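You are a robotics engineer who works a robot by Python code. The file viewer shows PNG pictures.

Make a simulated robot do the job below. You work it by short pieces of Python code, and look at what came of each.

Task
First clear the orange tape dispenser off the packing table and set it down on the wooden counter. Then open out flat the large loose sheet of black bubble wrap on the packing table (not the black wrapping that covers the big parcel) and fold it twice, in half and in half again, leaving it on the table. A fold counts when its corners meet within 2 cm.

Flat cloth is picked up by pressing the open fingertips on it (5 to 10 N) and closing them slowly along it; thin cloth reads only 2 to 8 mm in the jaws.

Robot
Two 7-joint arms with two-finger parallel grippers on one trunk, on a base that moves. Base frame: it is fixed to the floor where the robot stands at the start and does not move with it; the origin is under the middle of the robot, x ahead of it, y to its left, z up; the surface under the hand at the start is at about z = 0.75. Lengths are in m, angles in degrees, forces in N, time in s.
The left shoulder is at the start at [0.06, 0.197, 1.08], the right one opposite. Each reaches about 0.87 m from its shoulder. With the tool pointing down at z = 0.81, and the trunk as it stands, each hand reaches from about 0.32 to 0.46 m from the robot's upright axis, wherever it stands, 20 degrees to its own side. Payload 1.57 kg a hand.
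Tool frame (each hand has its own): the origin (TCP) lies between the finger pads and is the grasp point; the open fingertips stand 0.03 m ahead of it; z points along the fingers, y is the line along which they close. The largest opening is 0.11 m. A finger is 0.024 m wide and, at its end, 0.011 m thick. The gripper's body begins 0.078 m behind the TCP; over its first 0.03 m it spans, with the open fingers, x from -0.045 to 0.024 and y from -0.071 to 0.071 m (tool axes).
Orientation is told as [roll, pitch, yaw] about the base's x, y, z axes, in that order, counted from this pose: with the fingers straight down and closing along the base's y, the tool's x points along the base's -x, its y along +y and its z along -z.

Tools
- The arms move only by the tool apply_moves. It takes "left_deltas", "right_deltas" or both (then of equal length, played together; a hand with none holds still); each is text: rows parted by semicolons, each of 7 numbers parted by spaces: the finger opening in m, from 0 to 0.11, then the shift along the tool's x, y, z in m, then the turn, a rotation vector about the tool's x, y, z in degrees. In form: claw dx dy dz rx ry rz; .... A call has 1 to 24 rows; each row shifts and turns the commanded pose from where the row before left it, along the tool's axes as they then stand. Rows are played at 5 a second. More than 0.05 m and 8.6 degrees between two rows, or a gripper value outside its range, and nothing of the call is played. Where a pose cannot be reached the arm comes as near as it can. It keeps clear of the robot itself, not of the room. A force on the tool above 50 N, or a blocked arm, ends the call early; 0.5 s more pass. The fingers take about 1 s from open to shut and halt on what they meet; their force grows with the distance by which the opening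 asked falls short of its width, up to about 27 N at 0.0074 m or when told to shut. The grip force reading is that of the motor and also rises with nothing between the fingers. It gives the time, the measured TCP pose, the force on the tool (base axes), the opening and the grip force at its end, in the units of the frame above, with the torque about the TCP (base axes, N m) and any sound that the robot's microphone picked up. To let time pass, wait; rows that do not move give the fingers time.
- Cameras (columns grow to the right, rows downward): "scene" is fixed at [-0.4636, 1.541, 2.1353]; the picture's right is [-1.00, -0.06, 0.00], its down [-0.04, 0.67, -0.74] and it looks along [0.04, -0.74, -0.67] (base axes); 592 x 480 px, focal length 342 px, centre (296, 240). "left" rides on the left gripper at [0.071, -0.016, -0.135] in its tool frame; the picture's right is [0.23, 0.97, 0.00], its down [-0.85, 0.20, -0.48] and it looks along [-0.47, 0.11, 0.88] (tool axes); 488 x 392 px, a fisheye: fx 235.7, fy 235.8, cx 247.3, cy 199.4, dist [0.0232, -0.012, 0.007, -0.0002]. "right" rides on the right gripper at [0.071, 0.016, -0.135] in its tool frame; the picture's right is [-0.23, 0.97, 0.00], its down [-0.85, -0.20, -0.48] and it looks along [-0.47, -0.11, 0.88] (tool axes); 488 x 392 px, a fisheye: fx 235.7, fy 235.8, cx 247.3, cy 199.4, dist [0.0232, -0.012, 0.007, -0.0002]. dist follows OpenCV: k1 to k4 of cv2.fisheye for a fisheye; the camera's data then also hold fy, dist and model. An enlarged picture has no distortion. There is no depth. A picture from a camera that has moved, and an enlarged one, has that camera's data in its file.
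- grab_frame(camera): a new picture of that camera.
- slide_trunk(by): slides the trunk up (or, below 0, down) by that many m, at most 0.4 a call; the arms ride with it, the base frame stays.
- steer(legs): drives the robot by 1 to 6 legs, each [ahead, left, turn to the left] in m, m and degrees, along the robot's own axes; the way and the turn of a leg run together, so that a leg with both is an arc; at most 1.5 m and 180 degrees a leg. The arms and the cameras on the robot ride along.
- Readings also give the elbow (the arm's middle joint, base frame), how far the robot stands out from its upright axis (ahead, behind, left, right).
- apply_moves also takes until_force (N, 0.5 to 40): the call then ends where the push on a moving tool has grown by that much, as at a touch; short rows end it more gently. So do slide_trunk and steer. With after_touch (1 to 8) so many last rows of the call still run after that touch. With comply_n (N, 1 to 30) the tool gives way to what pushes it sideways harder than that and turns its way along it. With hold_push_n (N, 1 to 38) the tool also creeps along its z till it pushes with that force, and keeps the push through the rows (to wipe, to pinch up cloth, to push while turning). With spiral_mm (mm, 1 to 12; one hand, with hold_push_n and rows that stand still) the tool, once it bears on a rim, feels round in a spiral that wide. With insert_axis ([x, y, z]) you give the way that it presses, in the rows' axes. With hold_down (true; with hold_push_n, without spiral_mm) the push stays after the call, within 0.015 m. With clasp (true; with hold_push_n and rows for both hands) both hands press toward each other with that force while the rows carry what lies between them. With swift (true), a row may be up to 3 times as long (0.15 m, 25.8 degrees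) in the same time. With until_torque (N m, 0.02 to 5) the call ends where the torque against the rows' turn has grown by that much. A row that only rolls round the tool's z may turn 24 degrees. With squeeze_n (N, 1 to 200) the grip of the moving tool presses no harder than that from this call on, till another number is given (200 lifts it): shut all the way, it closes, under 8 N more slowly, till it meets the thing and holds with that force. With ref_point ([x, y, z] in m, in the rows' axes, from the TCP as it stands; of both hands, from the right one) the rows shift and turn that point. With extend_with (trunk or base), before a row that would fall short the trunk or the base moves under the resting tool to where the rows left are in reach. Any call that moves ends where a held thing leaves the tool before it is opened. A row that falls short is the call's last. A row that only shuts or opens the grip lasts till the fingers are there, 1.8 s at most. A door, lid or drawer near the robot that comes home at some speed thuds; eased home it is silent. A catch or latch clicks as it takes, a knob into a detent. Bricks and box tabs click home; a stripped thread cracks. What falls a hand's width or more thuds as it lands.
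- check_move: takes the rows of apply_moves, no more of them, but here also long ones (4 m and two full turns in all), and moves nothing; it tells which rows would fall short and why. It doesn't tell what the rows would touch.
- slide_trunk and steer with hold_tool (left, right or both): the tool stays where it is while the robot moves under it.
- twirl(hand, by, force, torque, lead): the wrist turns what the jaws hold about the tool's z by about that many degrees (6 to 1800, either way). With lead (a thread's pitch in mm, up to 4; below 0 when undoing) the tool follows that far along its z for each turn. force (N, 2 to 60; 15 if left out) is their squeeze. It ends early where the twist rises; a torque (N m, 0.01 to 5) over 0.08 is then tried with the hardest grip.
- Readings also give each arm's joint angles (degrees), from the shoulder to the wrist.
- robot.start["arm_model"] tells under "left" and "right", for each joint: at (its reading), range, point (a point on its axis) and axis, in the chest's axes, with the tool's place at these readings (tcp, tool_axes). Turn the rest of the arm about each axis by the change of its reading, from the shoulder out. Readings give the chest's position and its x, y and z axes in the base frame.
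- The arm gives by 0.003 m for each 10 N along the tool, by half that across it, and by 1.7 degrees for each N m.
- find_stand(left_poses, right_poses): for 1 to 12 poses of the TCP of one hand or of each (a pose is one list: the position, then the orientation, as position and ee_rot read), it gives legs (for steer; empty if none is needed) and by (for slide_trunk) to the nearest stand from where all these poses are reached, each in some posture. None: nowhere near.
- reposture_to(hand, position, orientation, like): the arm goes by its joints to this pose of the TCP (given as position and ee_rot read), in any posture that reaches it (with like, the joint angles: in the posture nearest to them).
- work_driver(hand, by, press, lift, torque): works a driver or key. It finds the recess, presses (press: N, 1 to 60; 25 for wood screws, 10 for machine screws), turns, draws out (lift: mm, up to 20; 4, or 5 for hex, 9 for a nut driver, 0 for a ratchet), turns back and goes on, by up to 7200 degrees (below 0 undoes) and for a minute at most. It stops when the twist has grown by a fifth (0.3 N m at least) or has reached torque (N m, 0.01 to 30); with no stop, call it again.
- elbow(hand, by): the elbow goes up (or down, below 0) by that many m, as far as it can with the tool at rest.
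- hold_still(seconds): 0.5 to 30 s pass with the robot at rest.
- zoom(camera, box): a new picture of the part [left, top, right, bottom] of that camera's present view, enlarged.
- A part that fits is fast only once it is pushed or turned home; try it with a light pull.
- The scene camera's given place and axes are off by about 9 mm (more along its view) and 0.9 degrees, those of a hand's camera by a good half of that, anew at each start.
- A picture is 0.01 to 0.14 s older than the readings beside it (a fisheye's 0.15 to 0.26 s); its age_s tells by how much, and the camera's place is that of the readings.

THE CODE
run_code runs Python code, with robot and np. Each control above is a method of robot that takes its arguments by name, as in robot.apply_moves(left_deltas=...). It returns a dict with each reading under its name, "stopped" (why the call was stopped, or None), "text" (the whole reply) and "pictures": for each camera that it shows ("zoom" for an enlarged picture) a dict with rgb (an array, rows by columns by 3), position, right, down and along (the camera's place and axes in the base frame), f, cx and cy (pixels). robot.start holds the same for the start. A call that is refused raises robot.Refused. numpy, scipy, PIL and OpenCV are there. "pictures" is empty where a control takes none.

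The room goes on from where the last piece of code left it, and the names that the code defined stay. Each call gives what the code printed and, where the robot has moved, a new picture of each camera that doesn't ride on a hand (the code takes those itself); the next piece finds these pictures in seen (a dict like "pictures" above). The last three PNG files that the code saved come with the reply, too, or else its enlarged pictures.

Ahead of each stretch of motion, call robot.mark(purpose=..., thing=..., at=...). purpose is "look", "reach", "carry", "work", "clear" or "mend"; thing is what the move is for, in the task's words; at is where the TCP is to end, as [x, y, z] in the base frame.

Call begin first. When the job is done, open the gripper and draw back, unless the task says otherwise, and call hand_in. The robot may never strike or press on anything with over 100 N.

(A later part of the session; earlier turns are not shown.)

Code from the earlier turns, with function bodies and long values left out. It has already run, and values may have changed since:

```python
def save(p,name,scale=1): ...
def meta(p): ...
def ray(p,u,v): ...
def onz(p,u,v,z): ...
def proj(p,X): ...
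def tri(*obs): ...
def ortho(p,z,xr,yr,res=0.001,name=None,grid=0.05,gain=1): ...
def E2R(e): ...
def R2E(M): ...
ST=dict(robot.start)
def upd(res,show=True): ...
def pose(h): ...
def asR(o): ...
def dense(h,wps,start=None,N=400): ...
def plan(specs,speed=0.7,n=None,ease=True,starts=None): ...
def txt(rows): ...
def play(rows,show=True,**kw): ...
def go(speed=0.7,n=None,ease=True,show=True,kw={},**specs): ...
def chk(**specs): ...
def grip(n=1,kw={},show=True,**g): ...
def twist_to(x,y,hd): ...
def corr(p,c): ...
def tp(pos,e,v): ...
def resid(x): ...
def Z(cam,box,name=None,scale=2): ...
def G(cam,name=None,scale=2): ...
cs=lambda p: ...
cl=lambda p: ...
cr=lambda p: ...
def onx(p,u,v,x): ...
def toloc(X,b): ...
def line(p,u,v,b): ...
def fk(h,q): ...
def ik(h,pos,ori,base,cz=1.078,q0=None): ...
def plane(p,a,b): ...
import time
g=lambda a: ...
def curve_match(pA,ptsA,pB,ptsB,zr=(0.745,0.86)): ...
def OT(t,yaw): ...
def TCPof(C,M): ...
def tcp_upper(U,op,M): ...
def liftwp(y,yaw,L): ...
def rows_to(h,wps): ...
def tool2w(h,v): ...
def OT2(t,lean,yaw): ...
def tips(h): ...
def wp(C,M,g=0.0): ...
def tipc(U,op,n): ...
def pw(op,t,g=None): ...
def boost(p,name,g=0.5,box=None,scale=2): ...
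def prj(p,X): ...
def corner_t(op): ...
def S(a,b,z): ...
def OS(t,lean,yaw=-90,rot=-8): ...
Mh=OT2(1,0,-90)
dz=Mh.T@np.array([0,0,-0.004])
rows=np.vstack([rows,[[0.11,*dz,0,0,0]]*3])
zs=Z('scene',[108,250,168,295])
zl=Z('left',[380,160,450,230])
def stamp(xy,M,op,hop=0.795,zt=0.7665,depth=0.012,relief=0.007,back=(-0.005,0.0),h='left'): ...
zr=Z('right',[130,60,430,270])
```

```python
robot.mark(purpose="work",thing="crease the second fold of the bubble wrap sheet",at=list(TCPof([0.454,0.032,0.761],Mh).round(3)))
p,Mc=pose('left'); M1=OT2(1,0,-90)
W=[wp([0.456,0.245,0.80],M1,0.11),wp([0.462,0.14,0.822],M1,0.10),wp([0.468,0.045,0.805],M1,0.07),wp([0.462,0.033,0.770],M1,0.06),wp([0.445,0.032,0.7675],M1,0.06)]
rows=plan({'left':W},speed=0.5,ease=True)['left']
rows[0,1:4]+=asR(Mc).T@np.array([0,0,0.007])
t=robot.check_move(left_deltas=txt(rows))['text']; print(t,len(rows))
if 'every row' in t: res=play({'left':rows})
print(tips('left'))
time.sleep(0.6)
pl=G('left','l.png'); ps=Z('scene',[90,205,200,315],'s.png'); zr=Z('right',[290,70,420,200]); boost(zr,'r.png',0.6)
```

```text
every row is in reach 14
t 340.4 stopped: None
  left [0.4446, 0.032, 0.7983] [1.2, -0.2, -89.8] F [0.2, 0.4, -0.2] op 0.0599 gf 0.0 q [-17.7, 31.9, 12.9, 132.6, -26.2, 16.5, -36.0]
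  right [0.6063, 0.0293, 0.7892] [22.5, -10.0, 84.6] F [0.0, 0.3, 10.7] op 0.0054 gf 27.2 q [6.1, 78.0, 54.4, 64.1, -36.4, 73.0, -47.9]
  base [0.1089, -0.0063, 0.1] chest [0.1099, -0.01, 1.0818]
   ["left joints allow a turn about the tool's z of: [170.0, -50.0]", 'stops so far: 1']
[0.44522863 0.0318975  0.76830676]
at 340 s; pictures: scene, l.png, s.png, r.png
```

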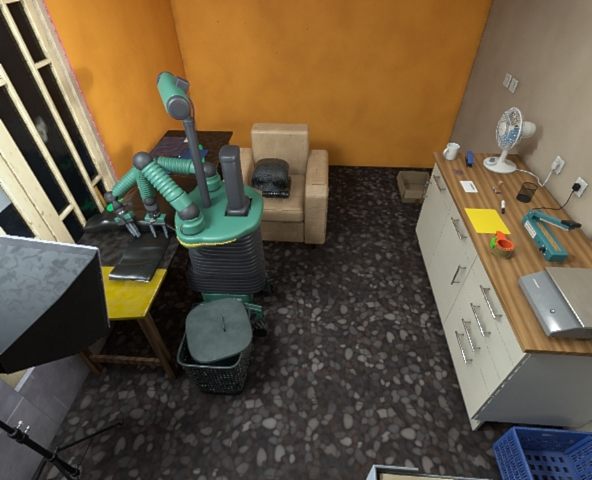

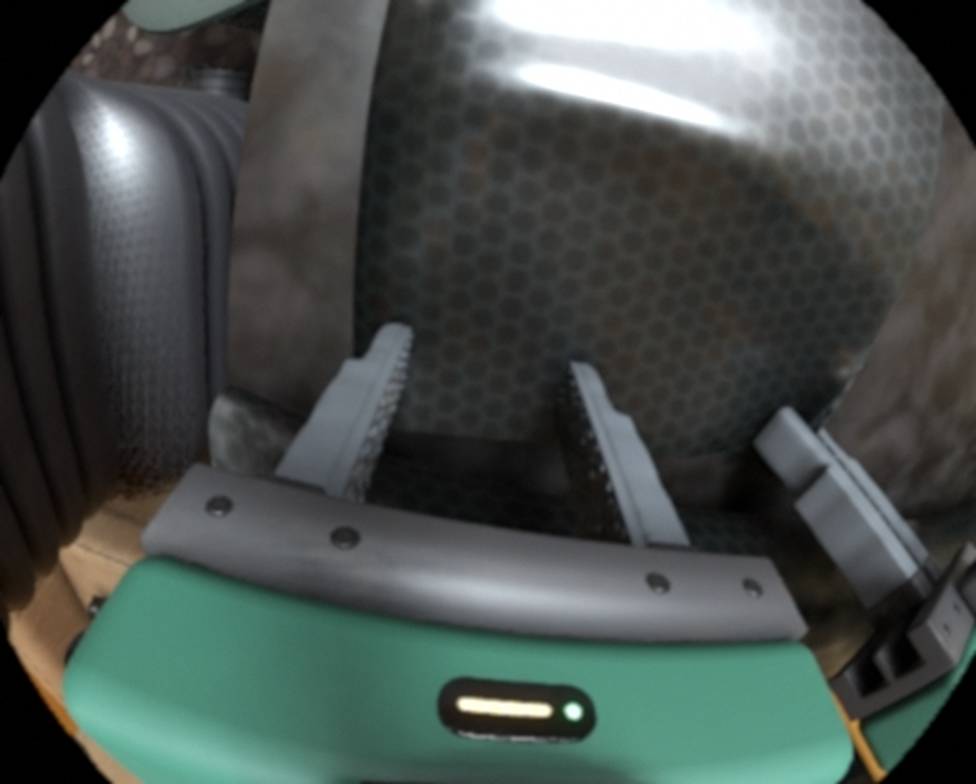

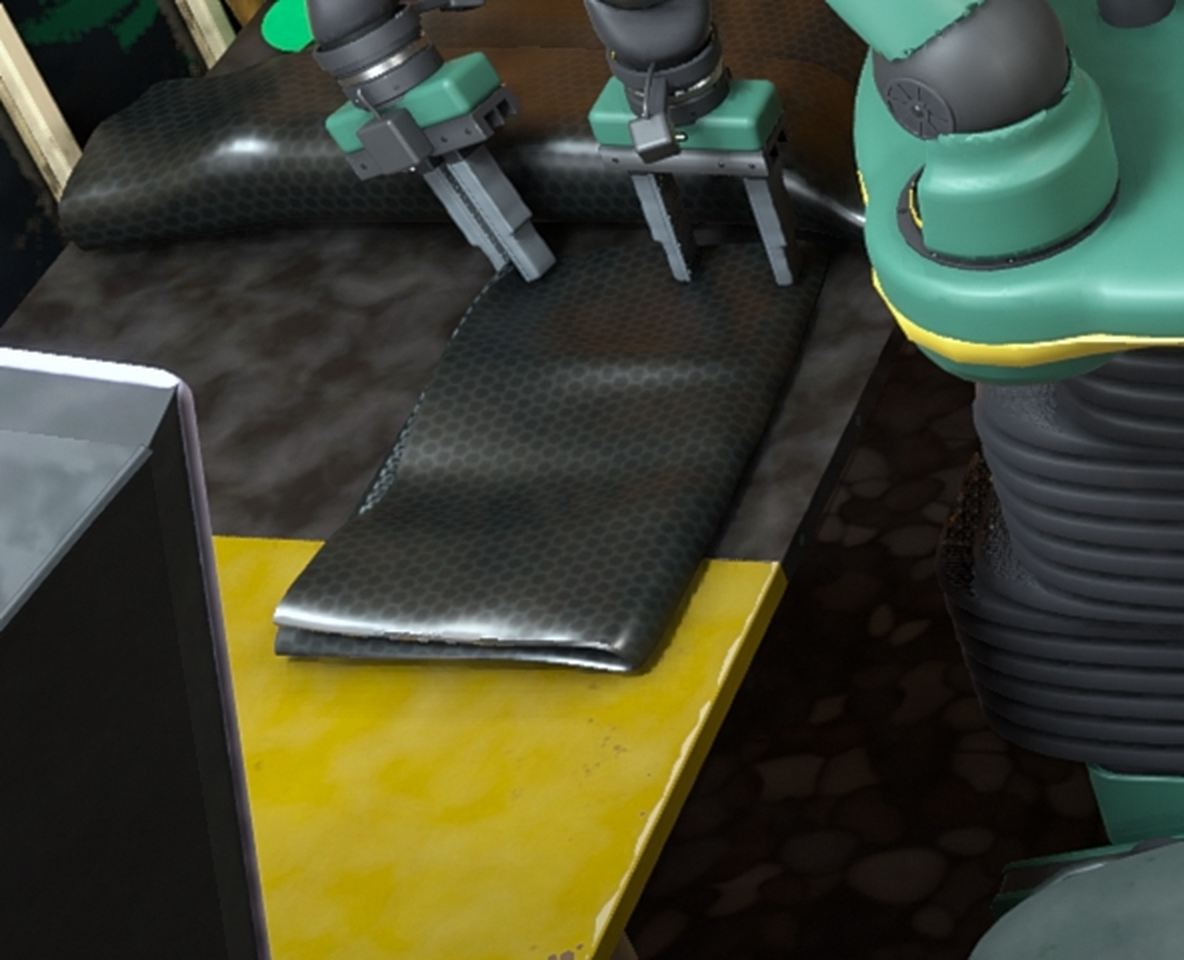

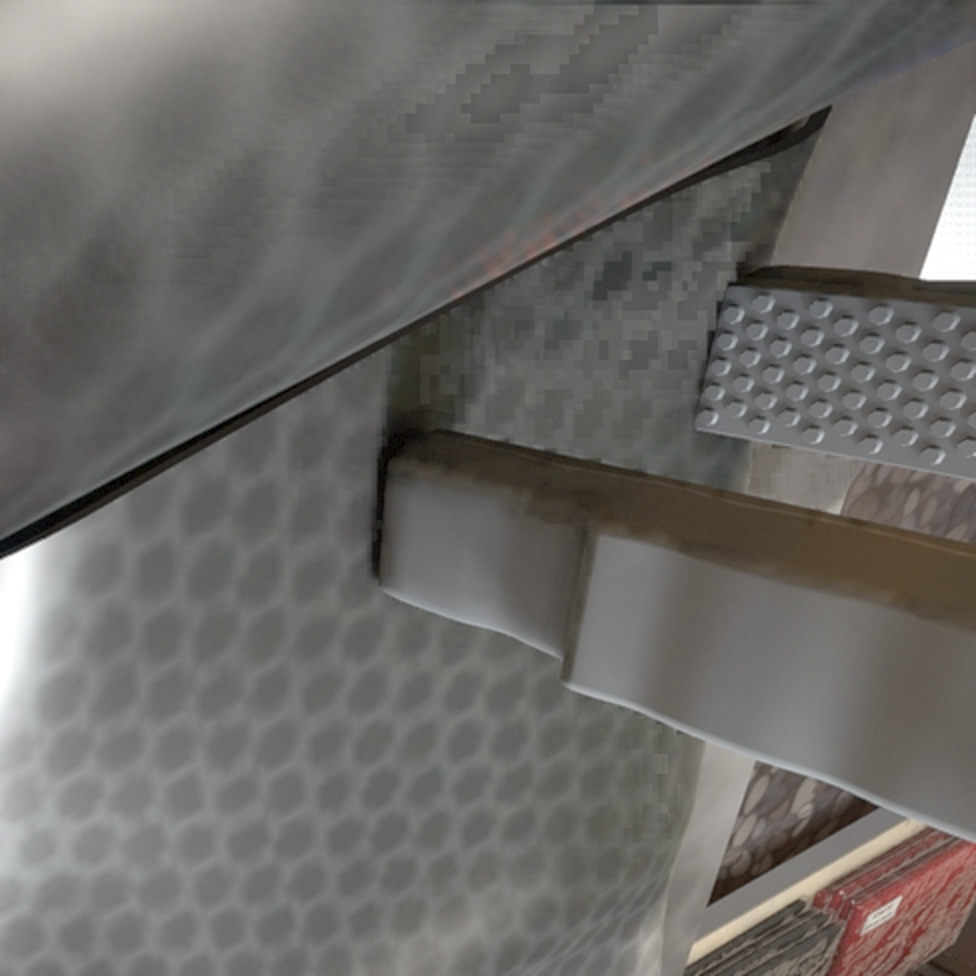

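```python
e=onz(pl,354/2,335/2,0.76); print(e.round(4))
M2=OT2(2,0,-90)
rows=plan({'left':[wp([e[0]+0.0075+0.0355,0.031,0.7675],M2,0.06)]},n=2,ease=False)['left']
dz=M2.T@np.array([0,0,-0.0043]); rows=np.vstack([rows,[[0.06,*dz,0,0,0]]*3])
t=robot.check_move(left_deltas=txt(rows))['text']; print(t)
if 'every row' in t: res=play({'left':rows})
print(tips('left'),ST['left_moment'])
time.sleep(0.6)
zl=Z('left',[140,110,260,230]); boost(zl,'l.png',0.6); zr=Z('right',[340,70,420,150]); boost(zr,'r.png',0.5); zs=Z('scene',[104,258,164,292]); boost(zs,'s.png',0.6)
```

```text
[0.3924 0.0338 0.76  ]
every row is in reach
t 341.7 stopped: None
  left [0.4352, 0.0304, 0.7906] [2.3, -0.2, -89.8] F [-1.5, -0.2, 25.2] op 0.0603 gf 0.6 q [-22.8, 32.5, 9.0, 134.6, -27.9, 12.6, -32.3]
  right [0.6059, 0.0292, 0.7893] [22.4, -10.1, 84.6] F [0.6, 1.2, 9.7] op 0.0054 gf 27.0 q [6.0, 78.1, 54.3, 64.0, -36.5, 72.9, -48.0]
  base [0.1089, -0.0063, 0.1] chest [0.1064, -0.0094, 1.0814]
   ["left joints allow a turn about the tool's z of: [180.0, -20.0]", 'stops so far: 1']
[0.43640431 0.03029957 0.76062435] [0.1, -0.07, 0.05]
at 342 s; pictures: scene, l.png, r.png, s.png
```

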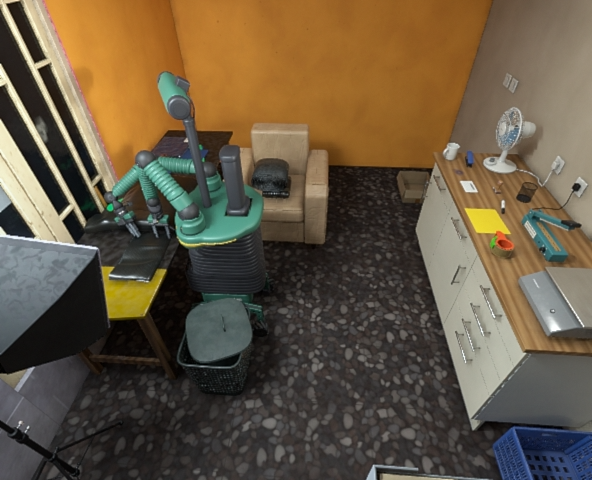

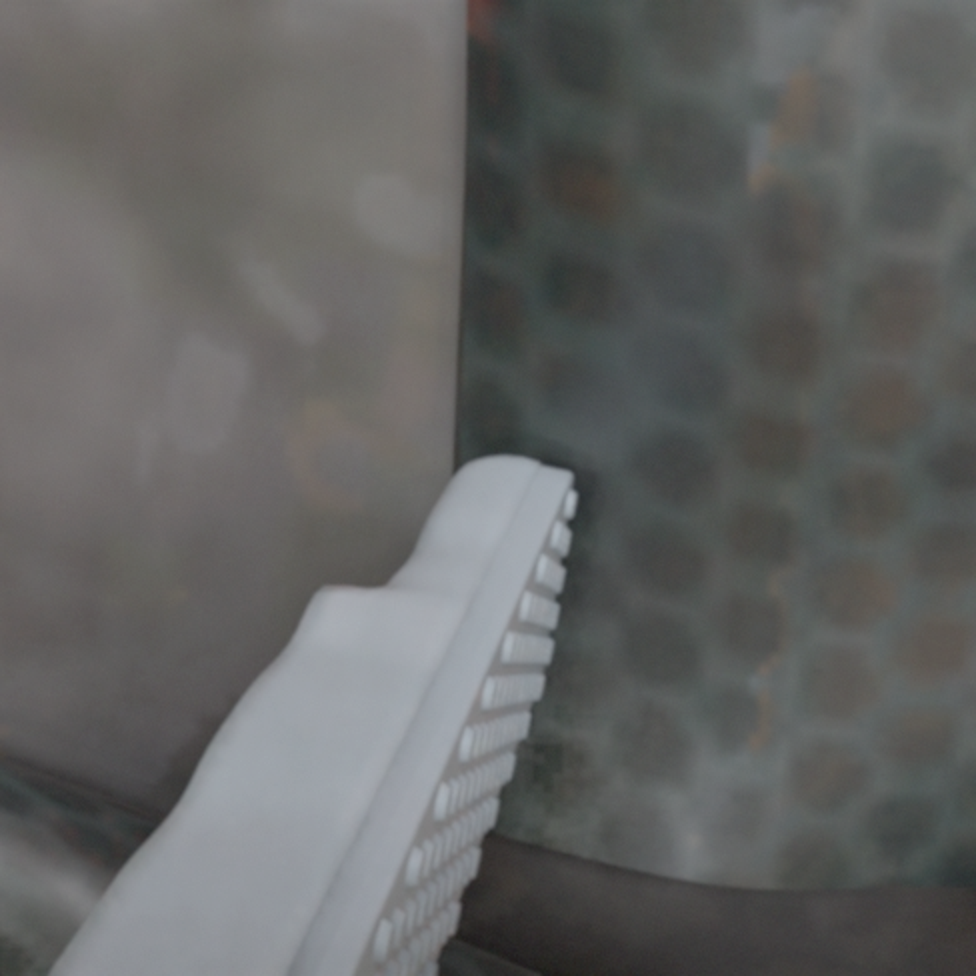

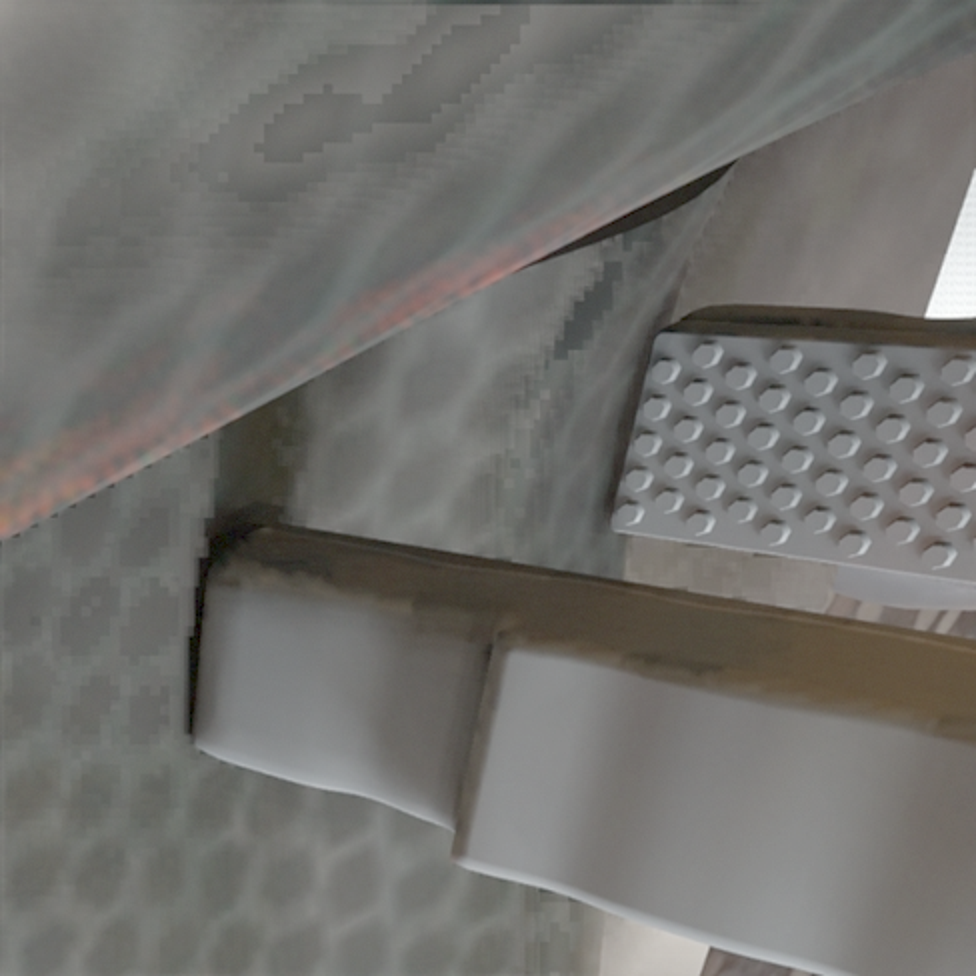

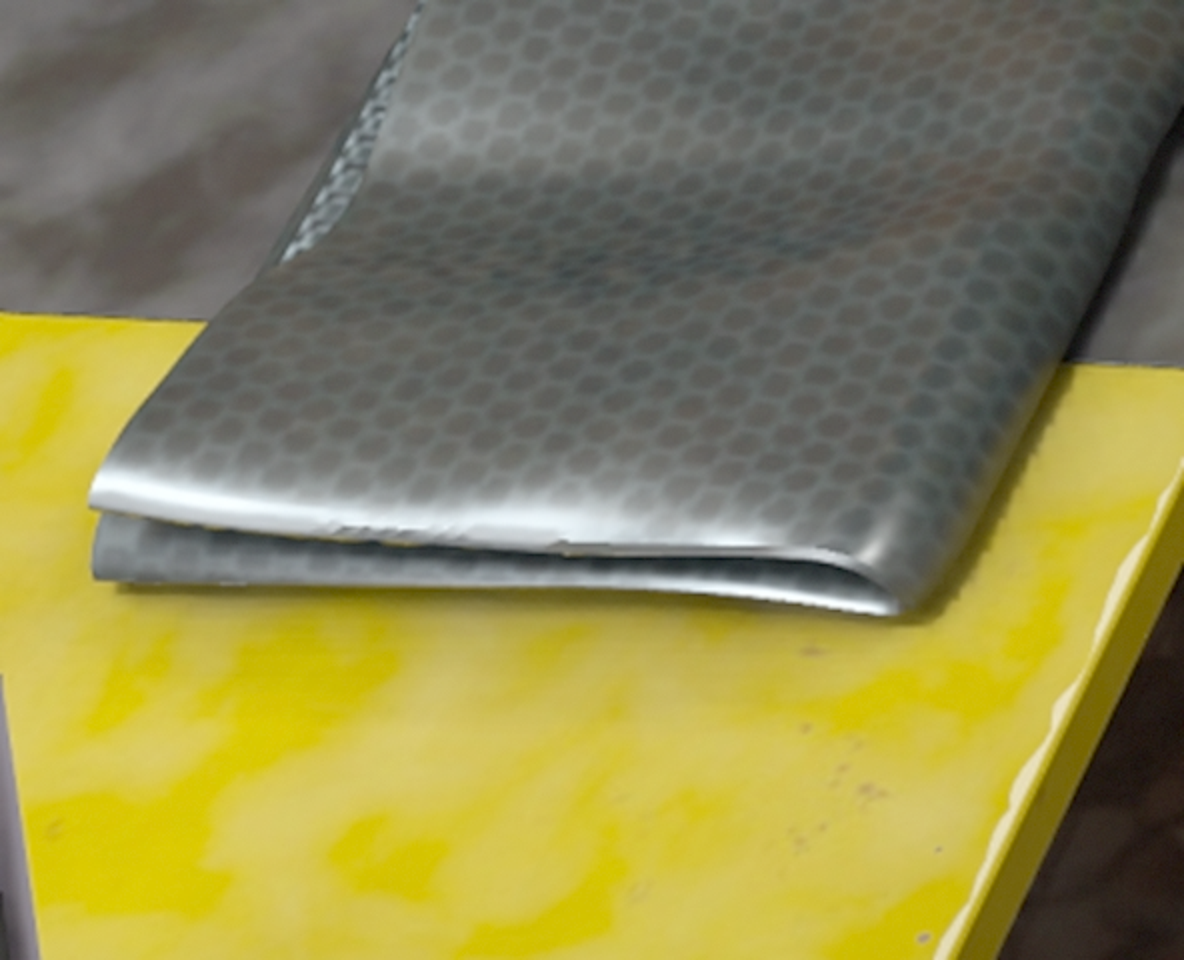

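```python
Mr=OT2(-10,6,88)
robot.mark(purpose="clear",thing="corners of the folded bubble wrap sheet",at=list(TCPof([0.605,0.05,0.85],Mr).round(3)))
p,Mc=pose('right'); Mc=asR(Mc); t0=tips('right')
up=Mc.T@np.array([0,0,1.0])
rows0=np.array([[0.028,*(up*0.009),0,0,0],[0.028,*(up*0.003),0,0,0],[0.028,*(up*0.003),0,0,0]])
res=play({'right':rows0},show=False)
res=go(n=7,right=[wp(t0+np.array([0.008,0.001,0.04]),OT2(-19,10,85),0.035),wp([0.605,0.05,0.85],Mr,0.05)])
print(tips('right'))
time.sleep(0.7)
pr=G('right','r0.png'); zr=Z('right',[190,70,310,190]); boost(zr,'r.png',0.55); zs=Z('scene',[120,215,160,250]); boost(zs,'s.png',0.5)
```

```text
t 345.1 stopped: None
  left [0.4353, 0.0304, 0.7906] [2.3, -0.1, -89.8] F [-1.9, -1.2, 24.5] op 0.0603 gf 0.0 q [-22.6, 32.2, 9.3, 134.7, -27.8, 12.9, -32.4]
  right [0.6097, 0.0465, 0.8799] [10.3, -5.9, 87.9] F [-1.2, 0.2, 0.8] op 0.0503 gf 0.0 q [5.1, 62.6, 56.2, 74.5, -39.6, 70.8, -38.9]
  base [0.1089, -0.0063, 0.1] chest [0.1067, -0.0101, 1.0803]
   ["right joints allow a turn about the tool's z of: [240.0, -140.0]", 'stops so far: 1']
[0.60445072 0.0497286  0.8505398 ]
at 345 s; pictures: scene, r0.png, r.png, s.png
```

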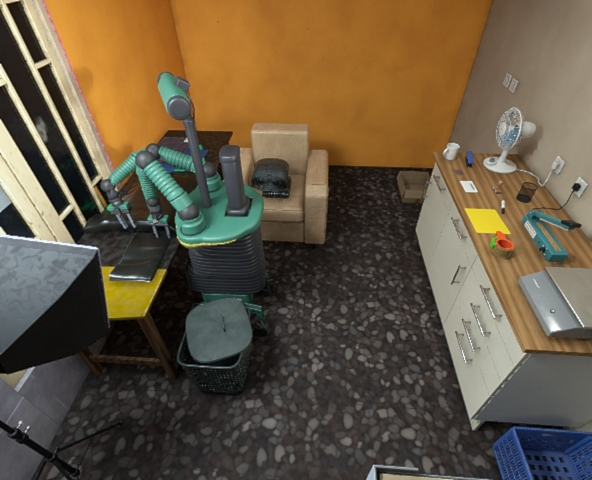

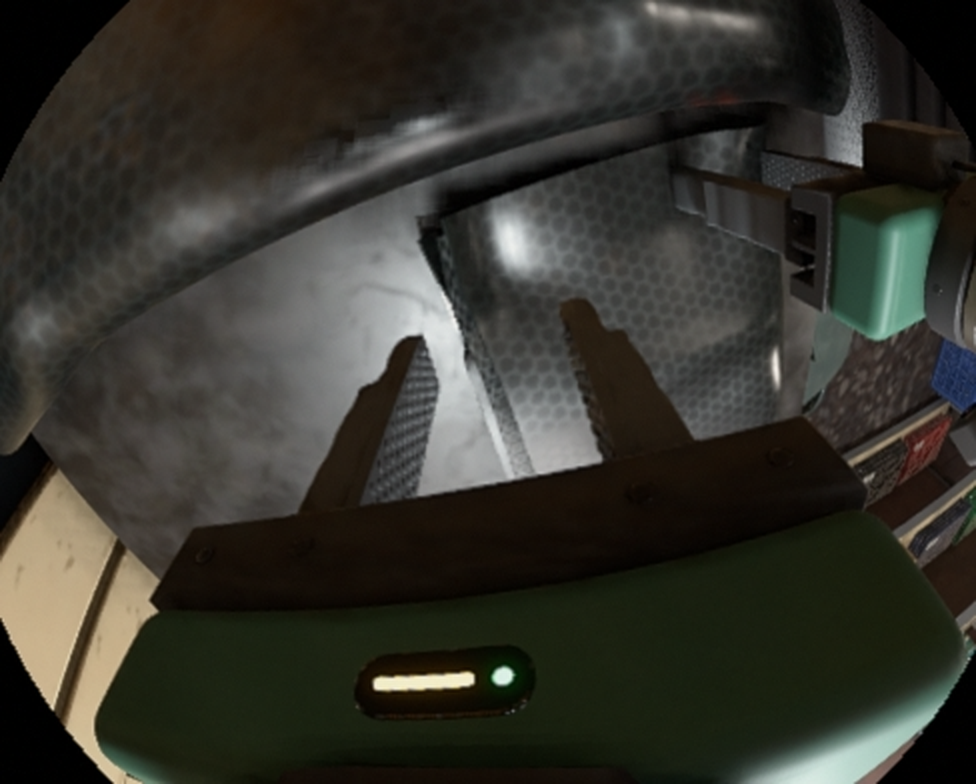

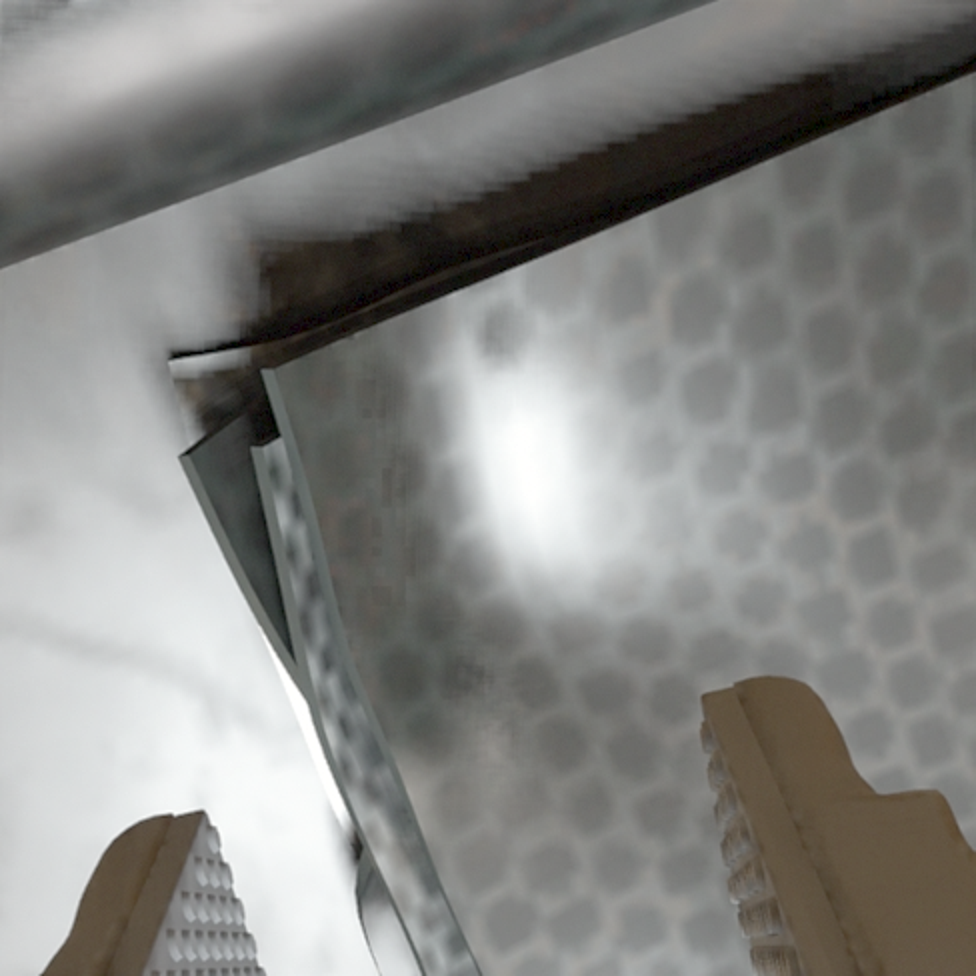

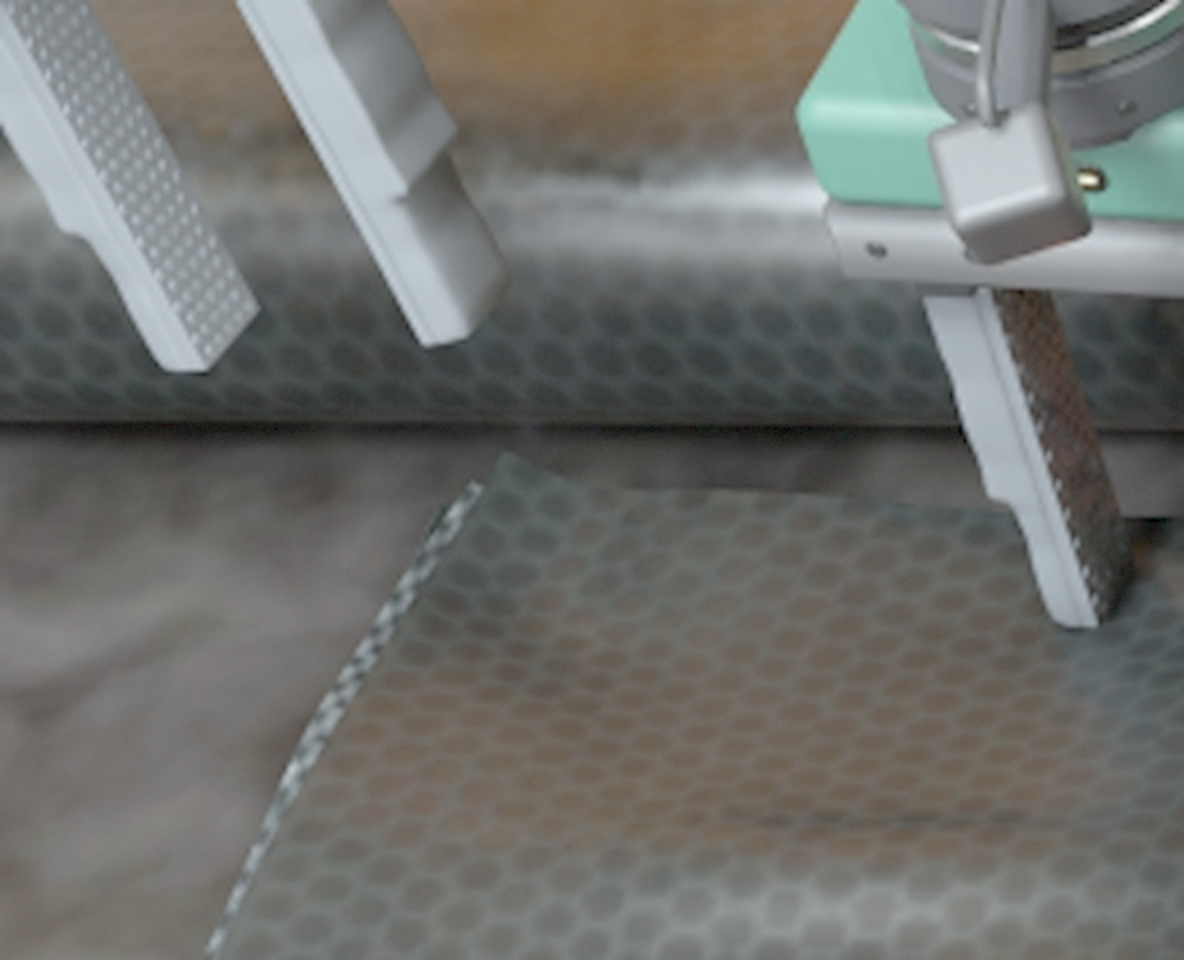

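```python
print('L1',onz(zr,170/2,360/2,0.753).round(4))
print('L4',tri((zr,268/2,371/2),(zs,506/2,452/2)))
print('L3',tri((zr,257/2,447/2),(zs,476/2,483/2)))
for z in (0.76,0.77,0.78): print('L2',z,onz(zr,183/2,457/2,z).round(4))
zl=Z('left',[360,170,440,250]); boost(zl,'l.png',0.5)
```

```text
L1 [0.6185 0.0131 0.753 ]
L4 (array([0.6065, 0.0126, 0.7819]), [0.0001, 0.0001])
L3 (array([0.6106, 0.0213, 0.7801]), [0.0003, 0.0003])
L2 0.76 [0.6211 0.0244 0.76  ]
L2 0.77 [0.6208 0.0221 0.77  ]
L2 0.78 [0.6204 0.0198 0.78  ]
at 345 s; pictures: l.png
```

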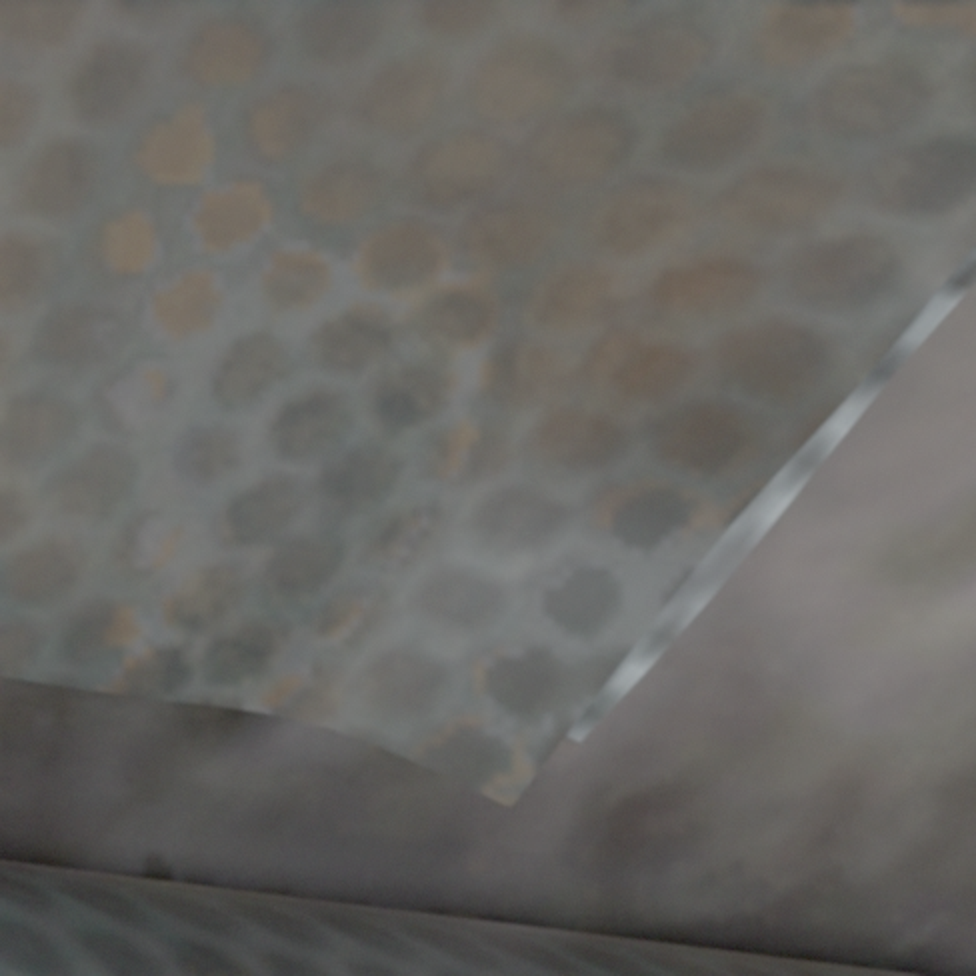

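```python
Ml=OT2(6,-12,-90)
robot.mark(purpose="clear",thing="folded bubble wrap sheet",at=list(TCPof([0.52,0.15,0.85],Ml).round(3)))
p,Mc=pose('left')
W=[wp([0.44,0.035,0.805],OT2(2,0,-90),0.05),wp([0.52,0.15,0.85],Ml,0.0)]
rows=plan({'left':W},speed=0.55)['left']; rows[0,1:4]+=asR(Mc).T@np.array([0,0,0.007])
res=play({'left':rows})
time.sleep(1.0)
zr=Z('right',[195,85,255,145]); boost(zr,'r.png',0.5); zs=Z('scene',[120,215,160,250]); ps=Z('scene',[90,205,200,315],'s.png'); pl=G('left','l.png')
```

```text
t 347.8 stopped: None
  left [0.5176, 0.1572, 0.8794] [5.9, -11.6, -90.3] F [0.0, 0.9, 0.5] op 0.0 gf 21.4 q [36.5, 22.8, 37.2, 130.2, -4.0, 25.7, -88.5]
  right [0.6115, 0.0472, 0.8779] [10.5, -6.0, 87.9] F [0.0, 0.4, -0.3] op 0.0503 gf 0.1 q [5.2, 62.5, 56.3, 74.7, -39.5, 70.7, -38.9]
  base [0.1089, -0.0063, 0.1] chest [0.1104, -0.0092, 1.0803]
   ["left joints allow a turn about the tool's z of: [140.0, -310.0]", 'stops so far: 1']
at 348 s; pictures: scene, r.png, s.png, l.png
```

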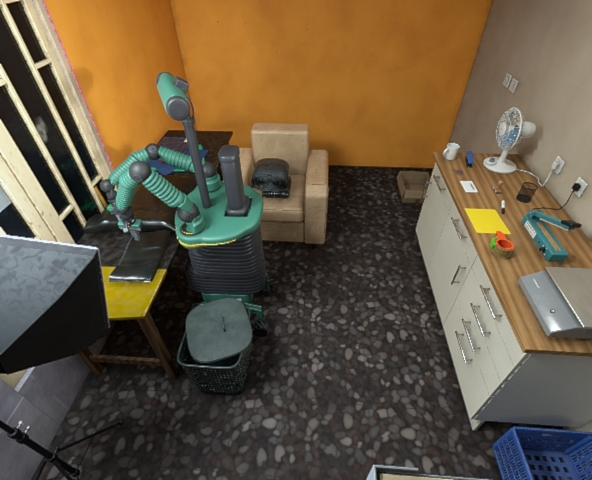

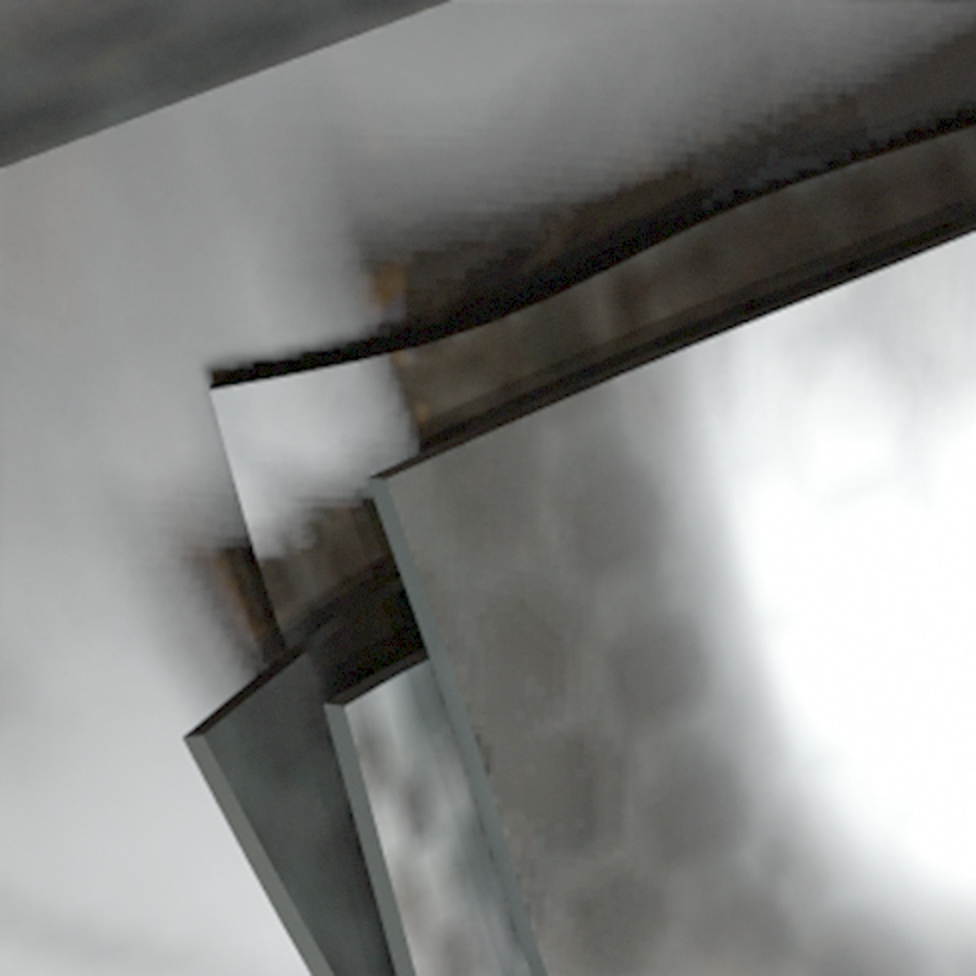

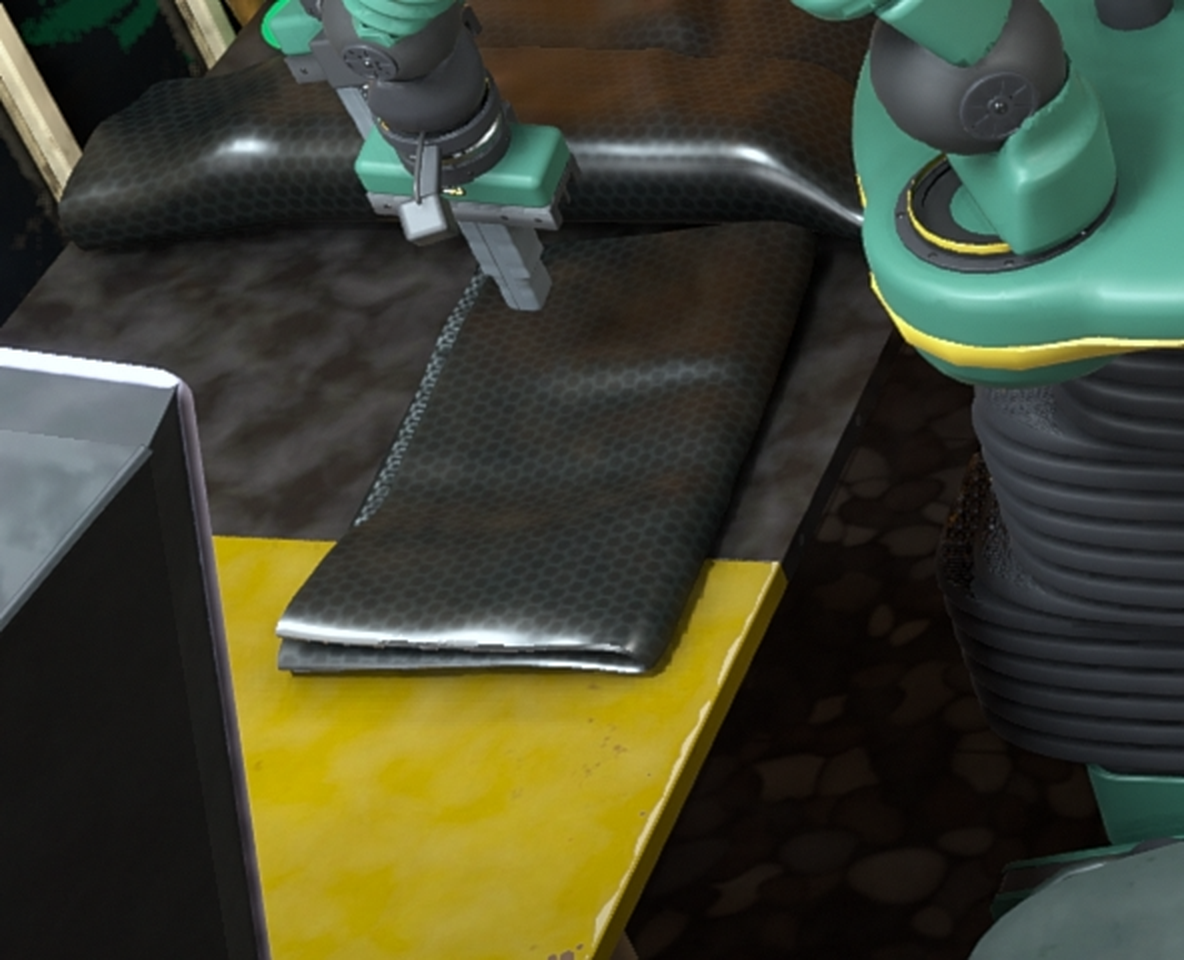

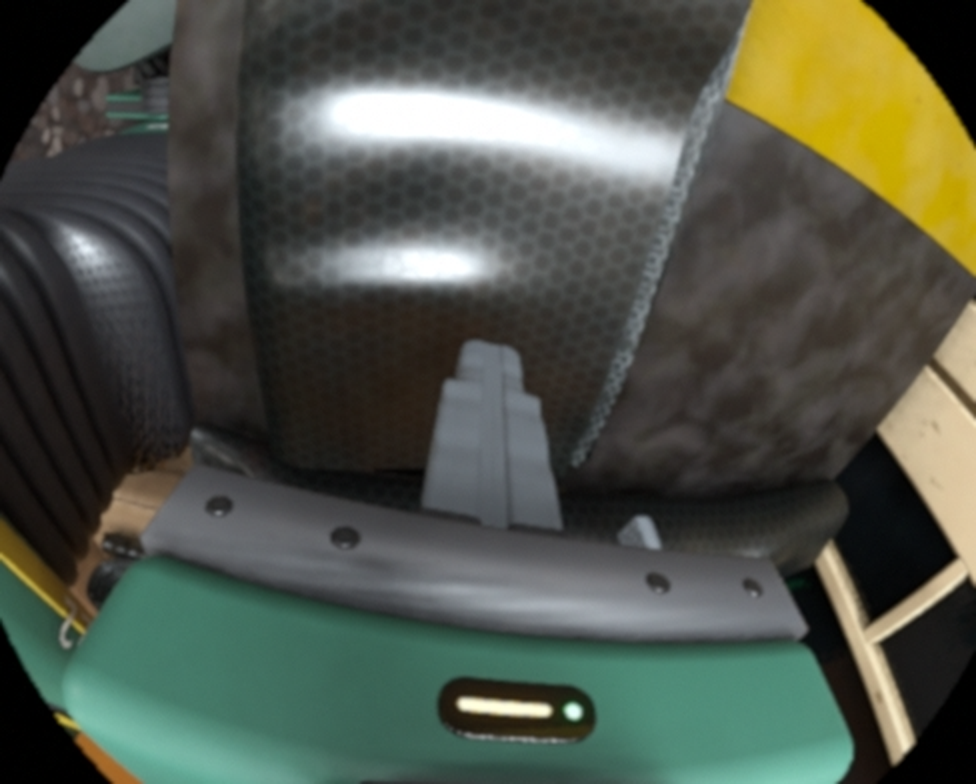

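```python
zl=Z('left',[262,205,312,255]); boost(zl,'l.png',0.45)
zs2=Z('scene',[108,268,138,292]); boost(zs2,'s.png',0.6)
```

```text
at 348 s; pictures: l.png, s.png
```

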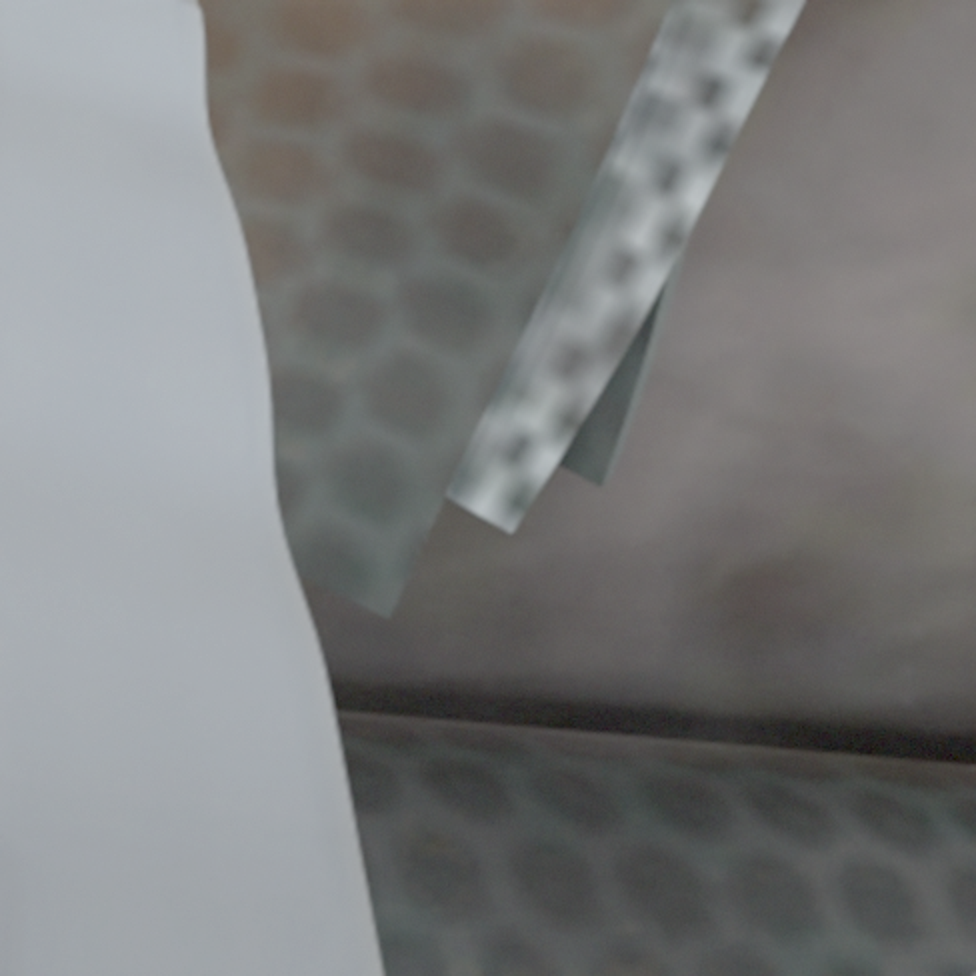

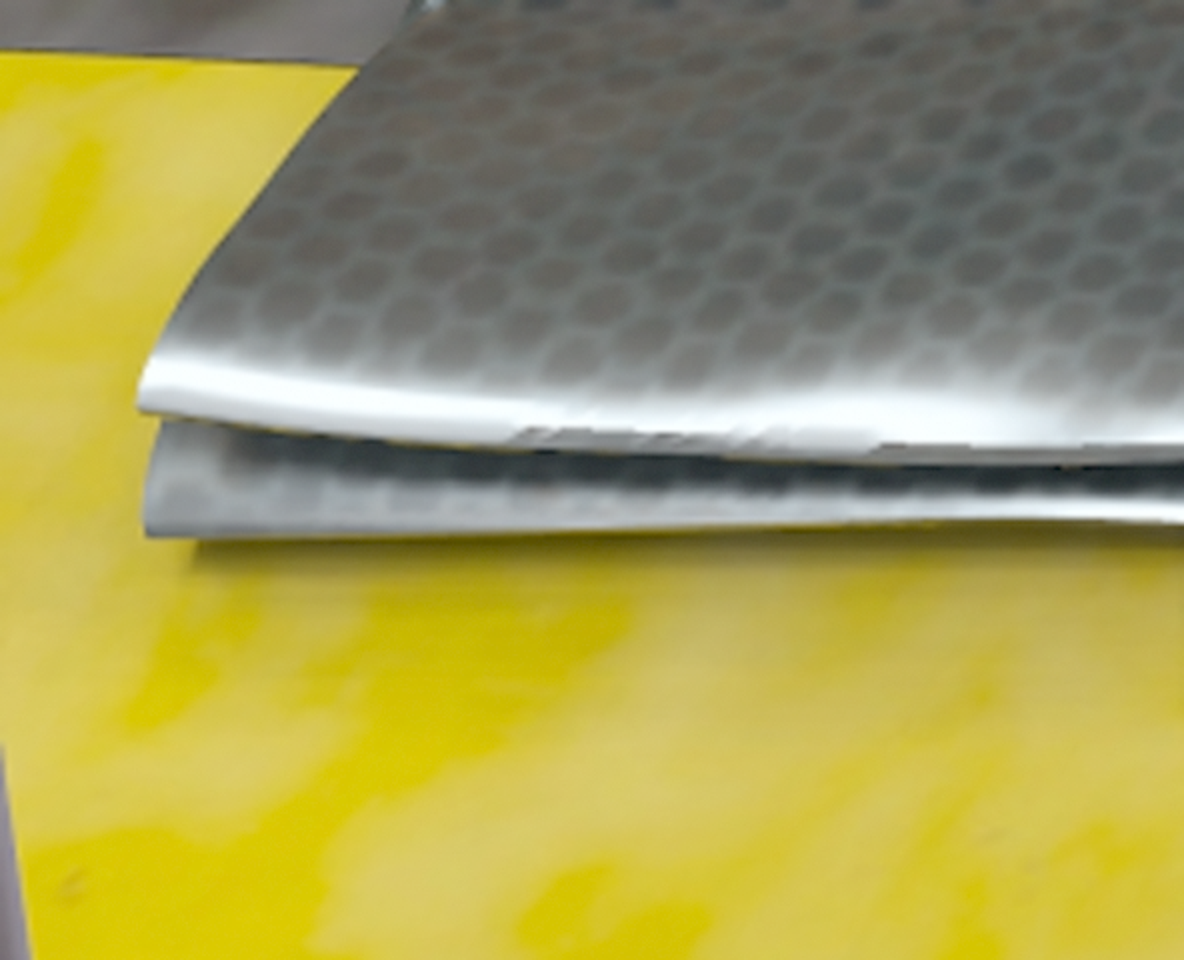

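```python
L4,e4=tri((zr,385/2,480/2),(zl,390/2,618/2)); L3,e3=tri((zr,342/2,707/2),(zl,513/2,534/2)); L2,e2=tri((zr,202/2,737/2),(zl,603/2,486/2)); L1=onz(zr,211/2,389/2,0.754)
P={'L1':L1,'L2':L2,'L3':L3,'L4':L4}
print({k:v.round(4) for k,v in P.items()},e2,e3,e4)
import itertools
for a,b in itertools.combinations(P,2): d=P[a]-P[b]; print(a,b,'plane %.1f  3D %.1f'%(100*np.hypot(*d[:2]),100*np.linalg.norm(d)))
print('bottom end',onz(zs2,144/2,534/2,0.758).round(3))
for z in (0.77,0.78,0.79): print('flap end',onz(zs2,136/2,410/2,z).round(3))
```

```text
{'L1': array([0.62  , 0.0131, 0.754 ]), 'L2': array([0.6292, 0.0314, 0.7736]), 'L3': array([0.6192, 0.0306, 0.7802]), 'L4': array([0.6118, 0.0177, 0.7803])} [0.0012, 0.0012] [0.0013, 0.0013] [0.0015, 0.0015]
L1 L2 plane 2.1  3D 2.8
L1 L3 plane 1.8  3D 3.2
L1 L4 plane 0.9  3D 2.8
L2 L3 plane 1.0  3D 1.2
L2 L4 plane 2.2  3D 2.3
L3 L4 plane 1.5  3D 1.5
bottom end [0.611 0.396 0.758]
flap end [0.615 0.379 0.77 ]
flap end [0.607 0.387 0.78 ]
flap end [0.599 0.396 0.79 ]
at 348 s; pictures: none, as the robot has not moved
```

```python
za=Z('right',[280,40,400,120]); boost(za,'r.png',0.4)
zb=Z('right',[200,110,290,250]); boost(zb,'r2.png',0.5)
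zc=Z('left',[290,0,400,140]); boost(zc,'l.png',0.5)
```

```text
at 348 s; pictures: r.png, r2.png, l.png
```

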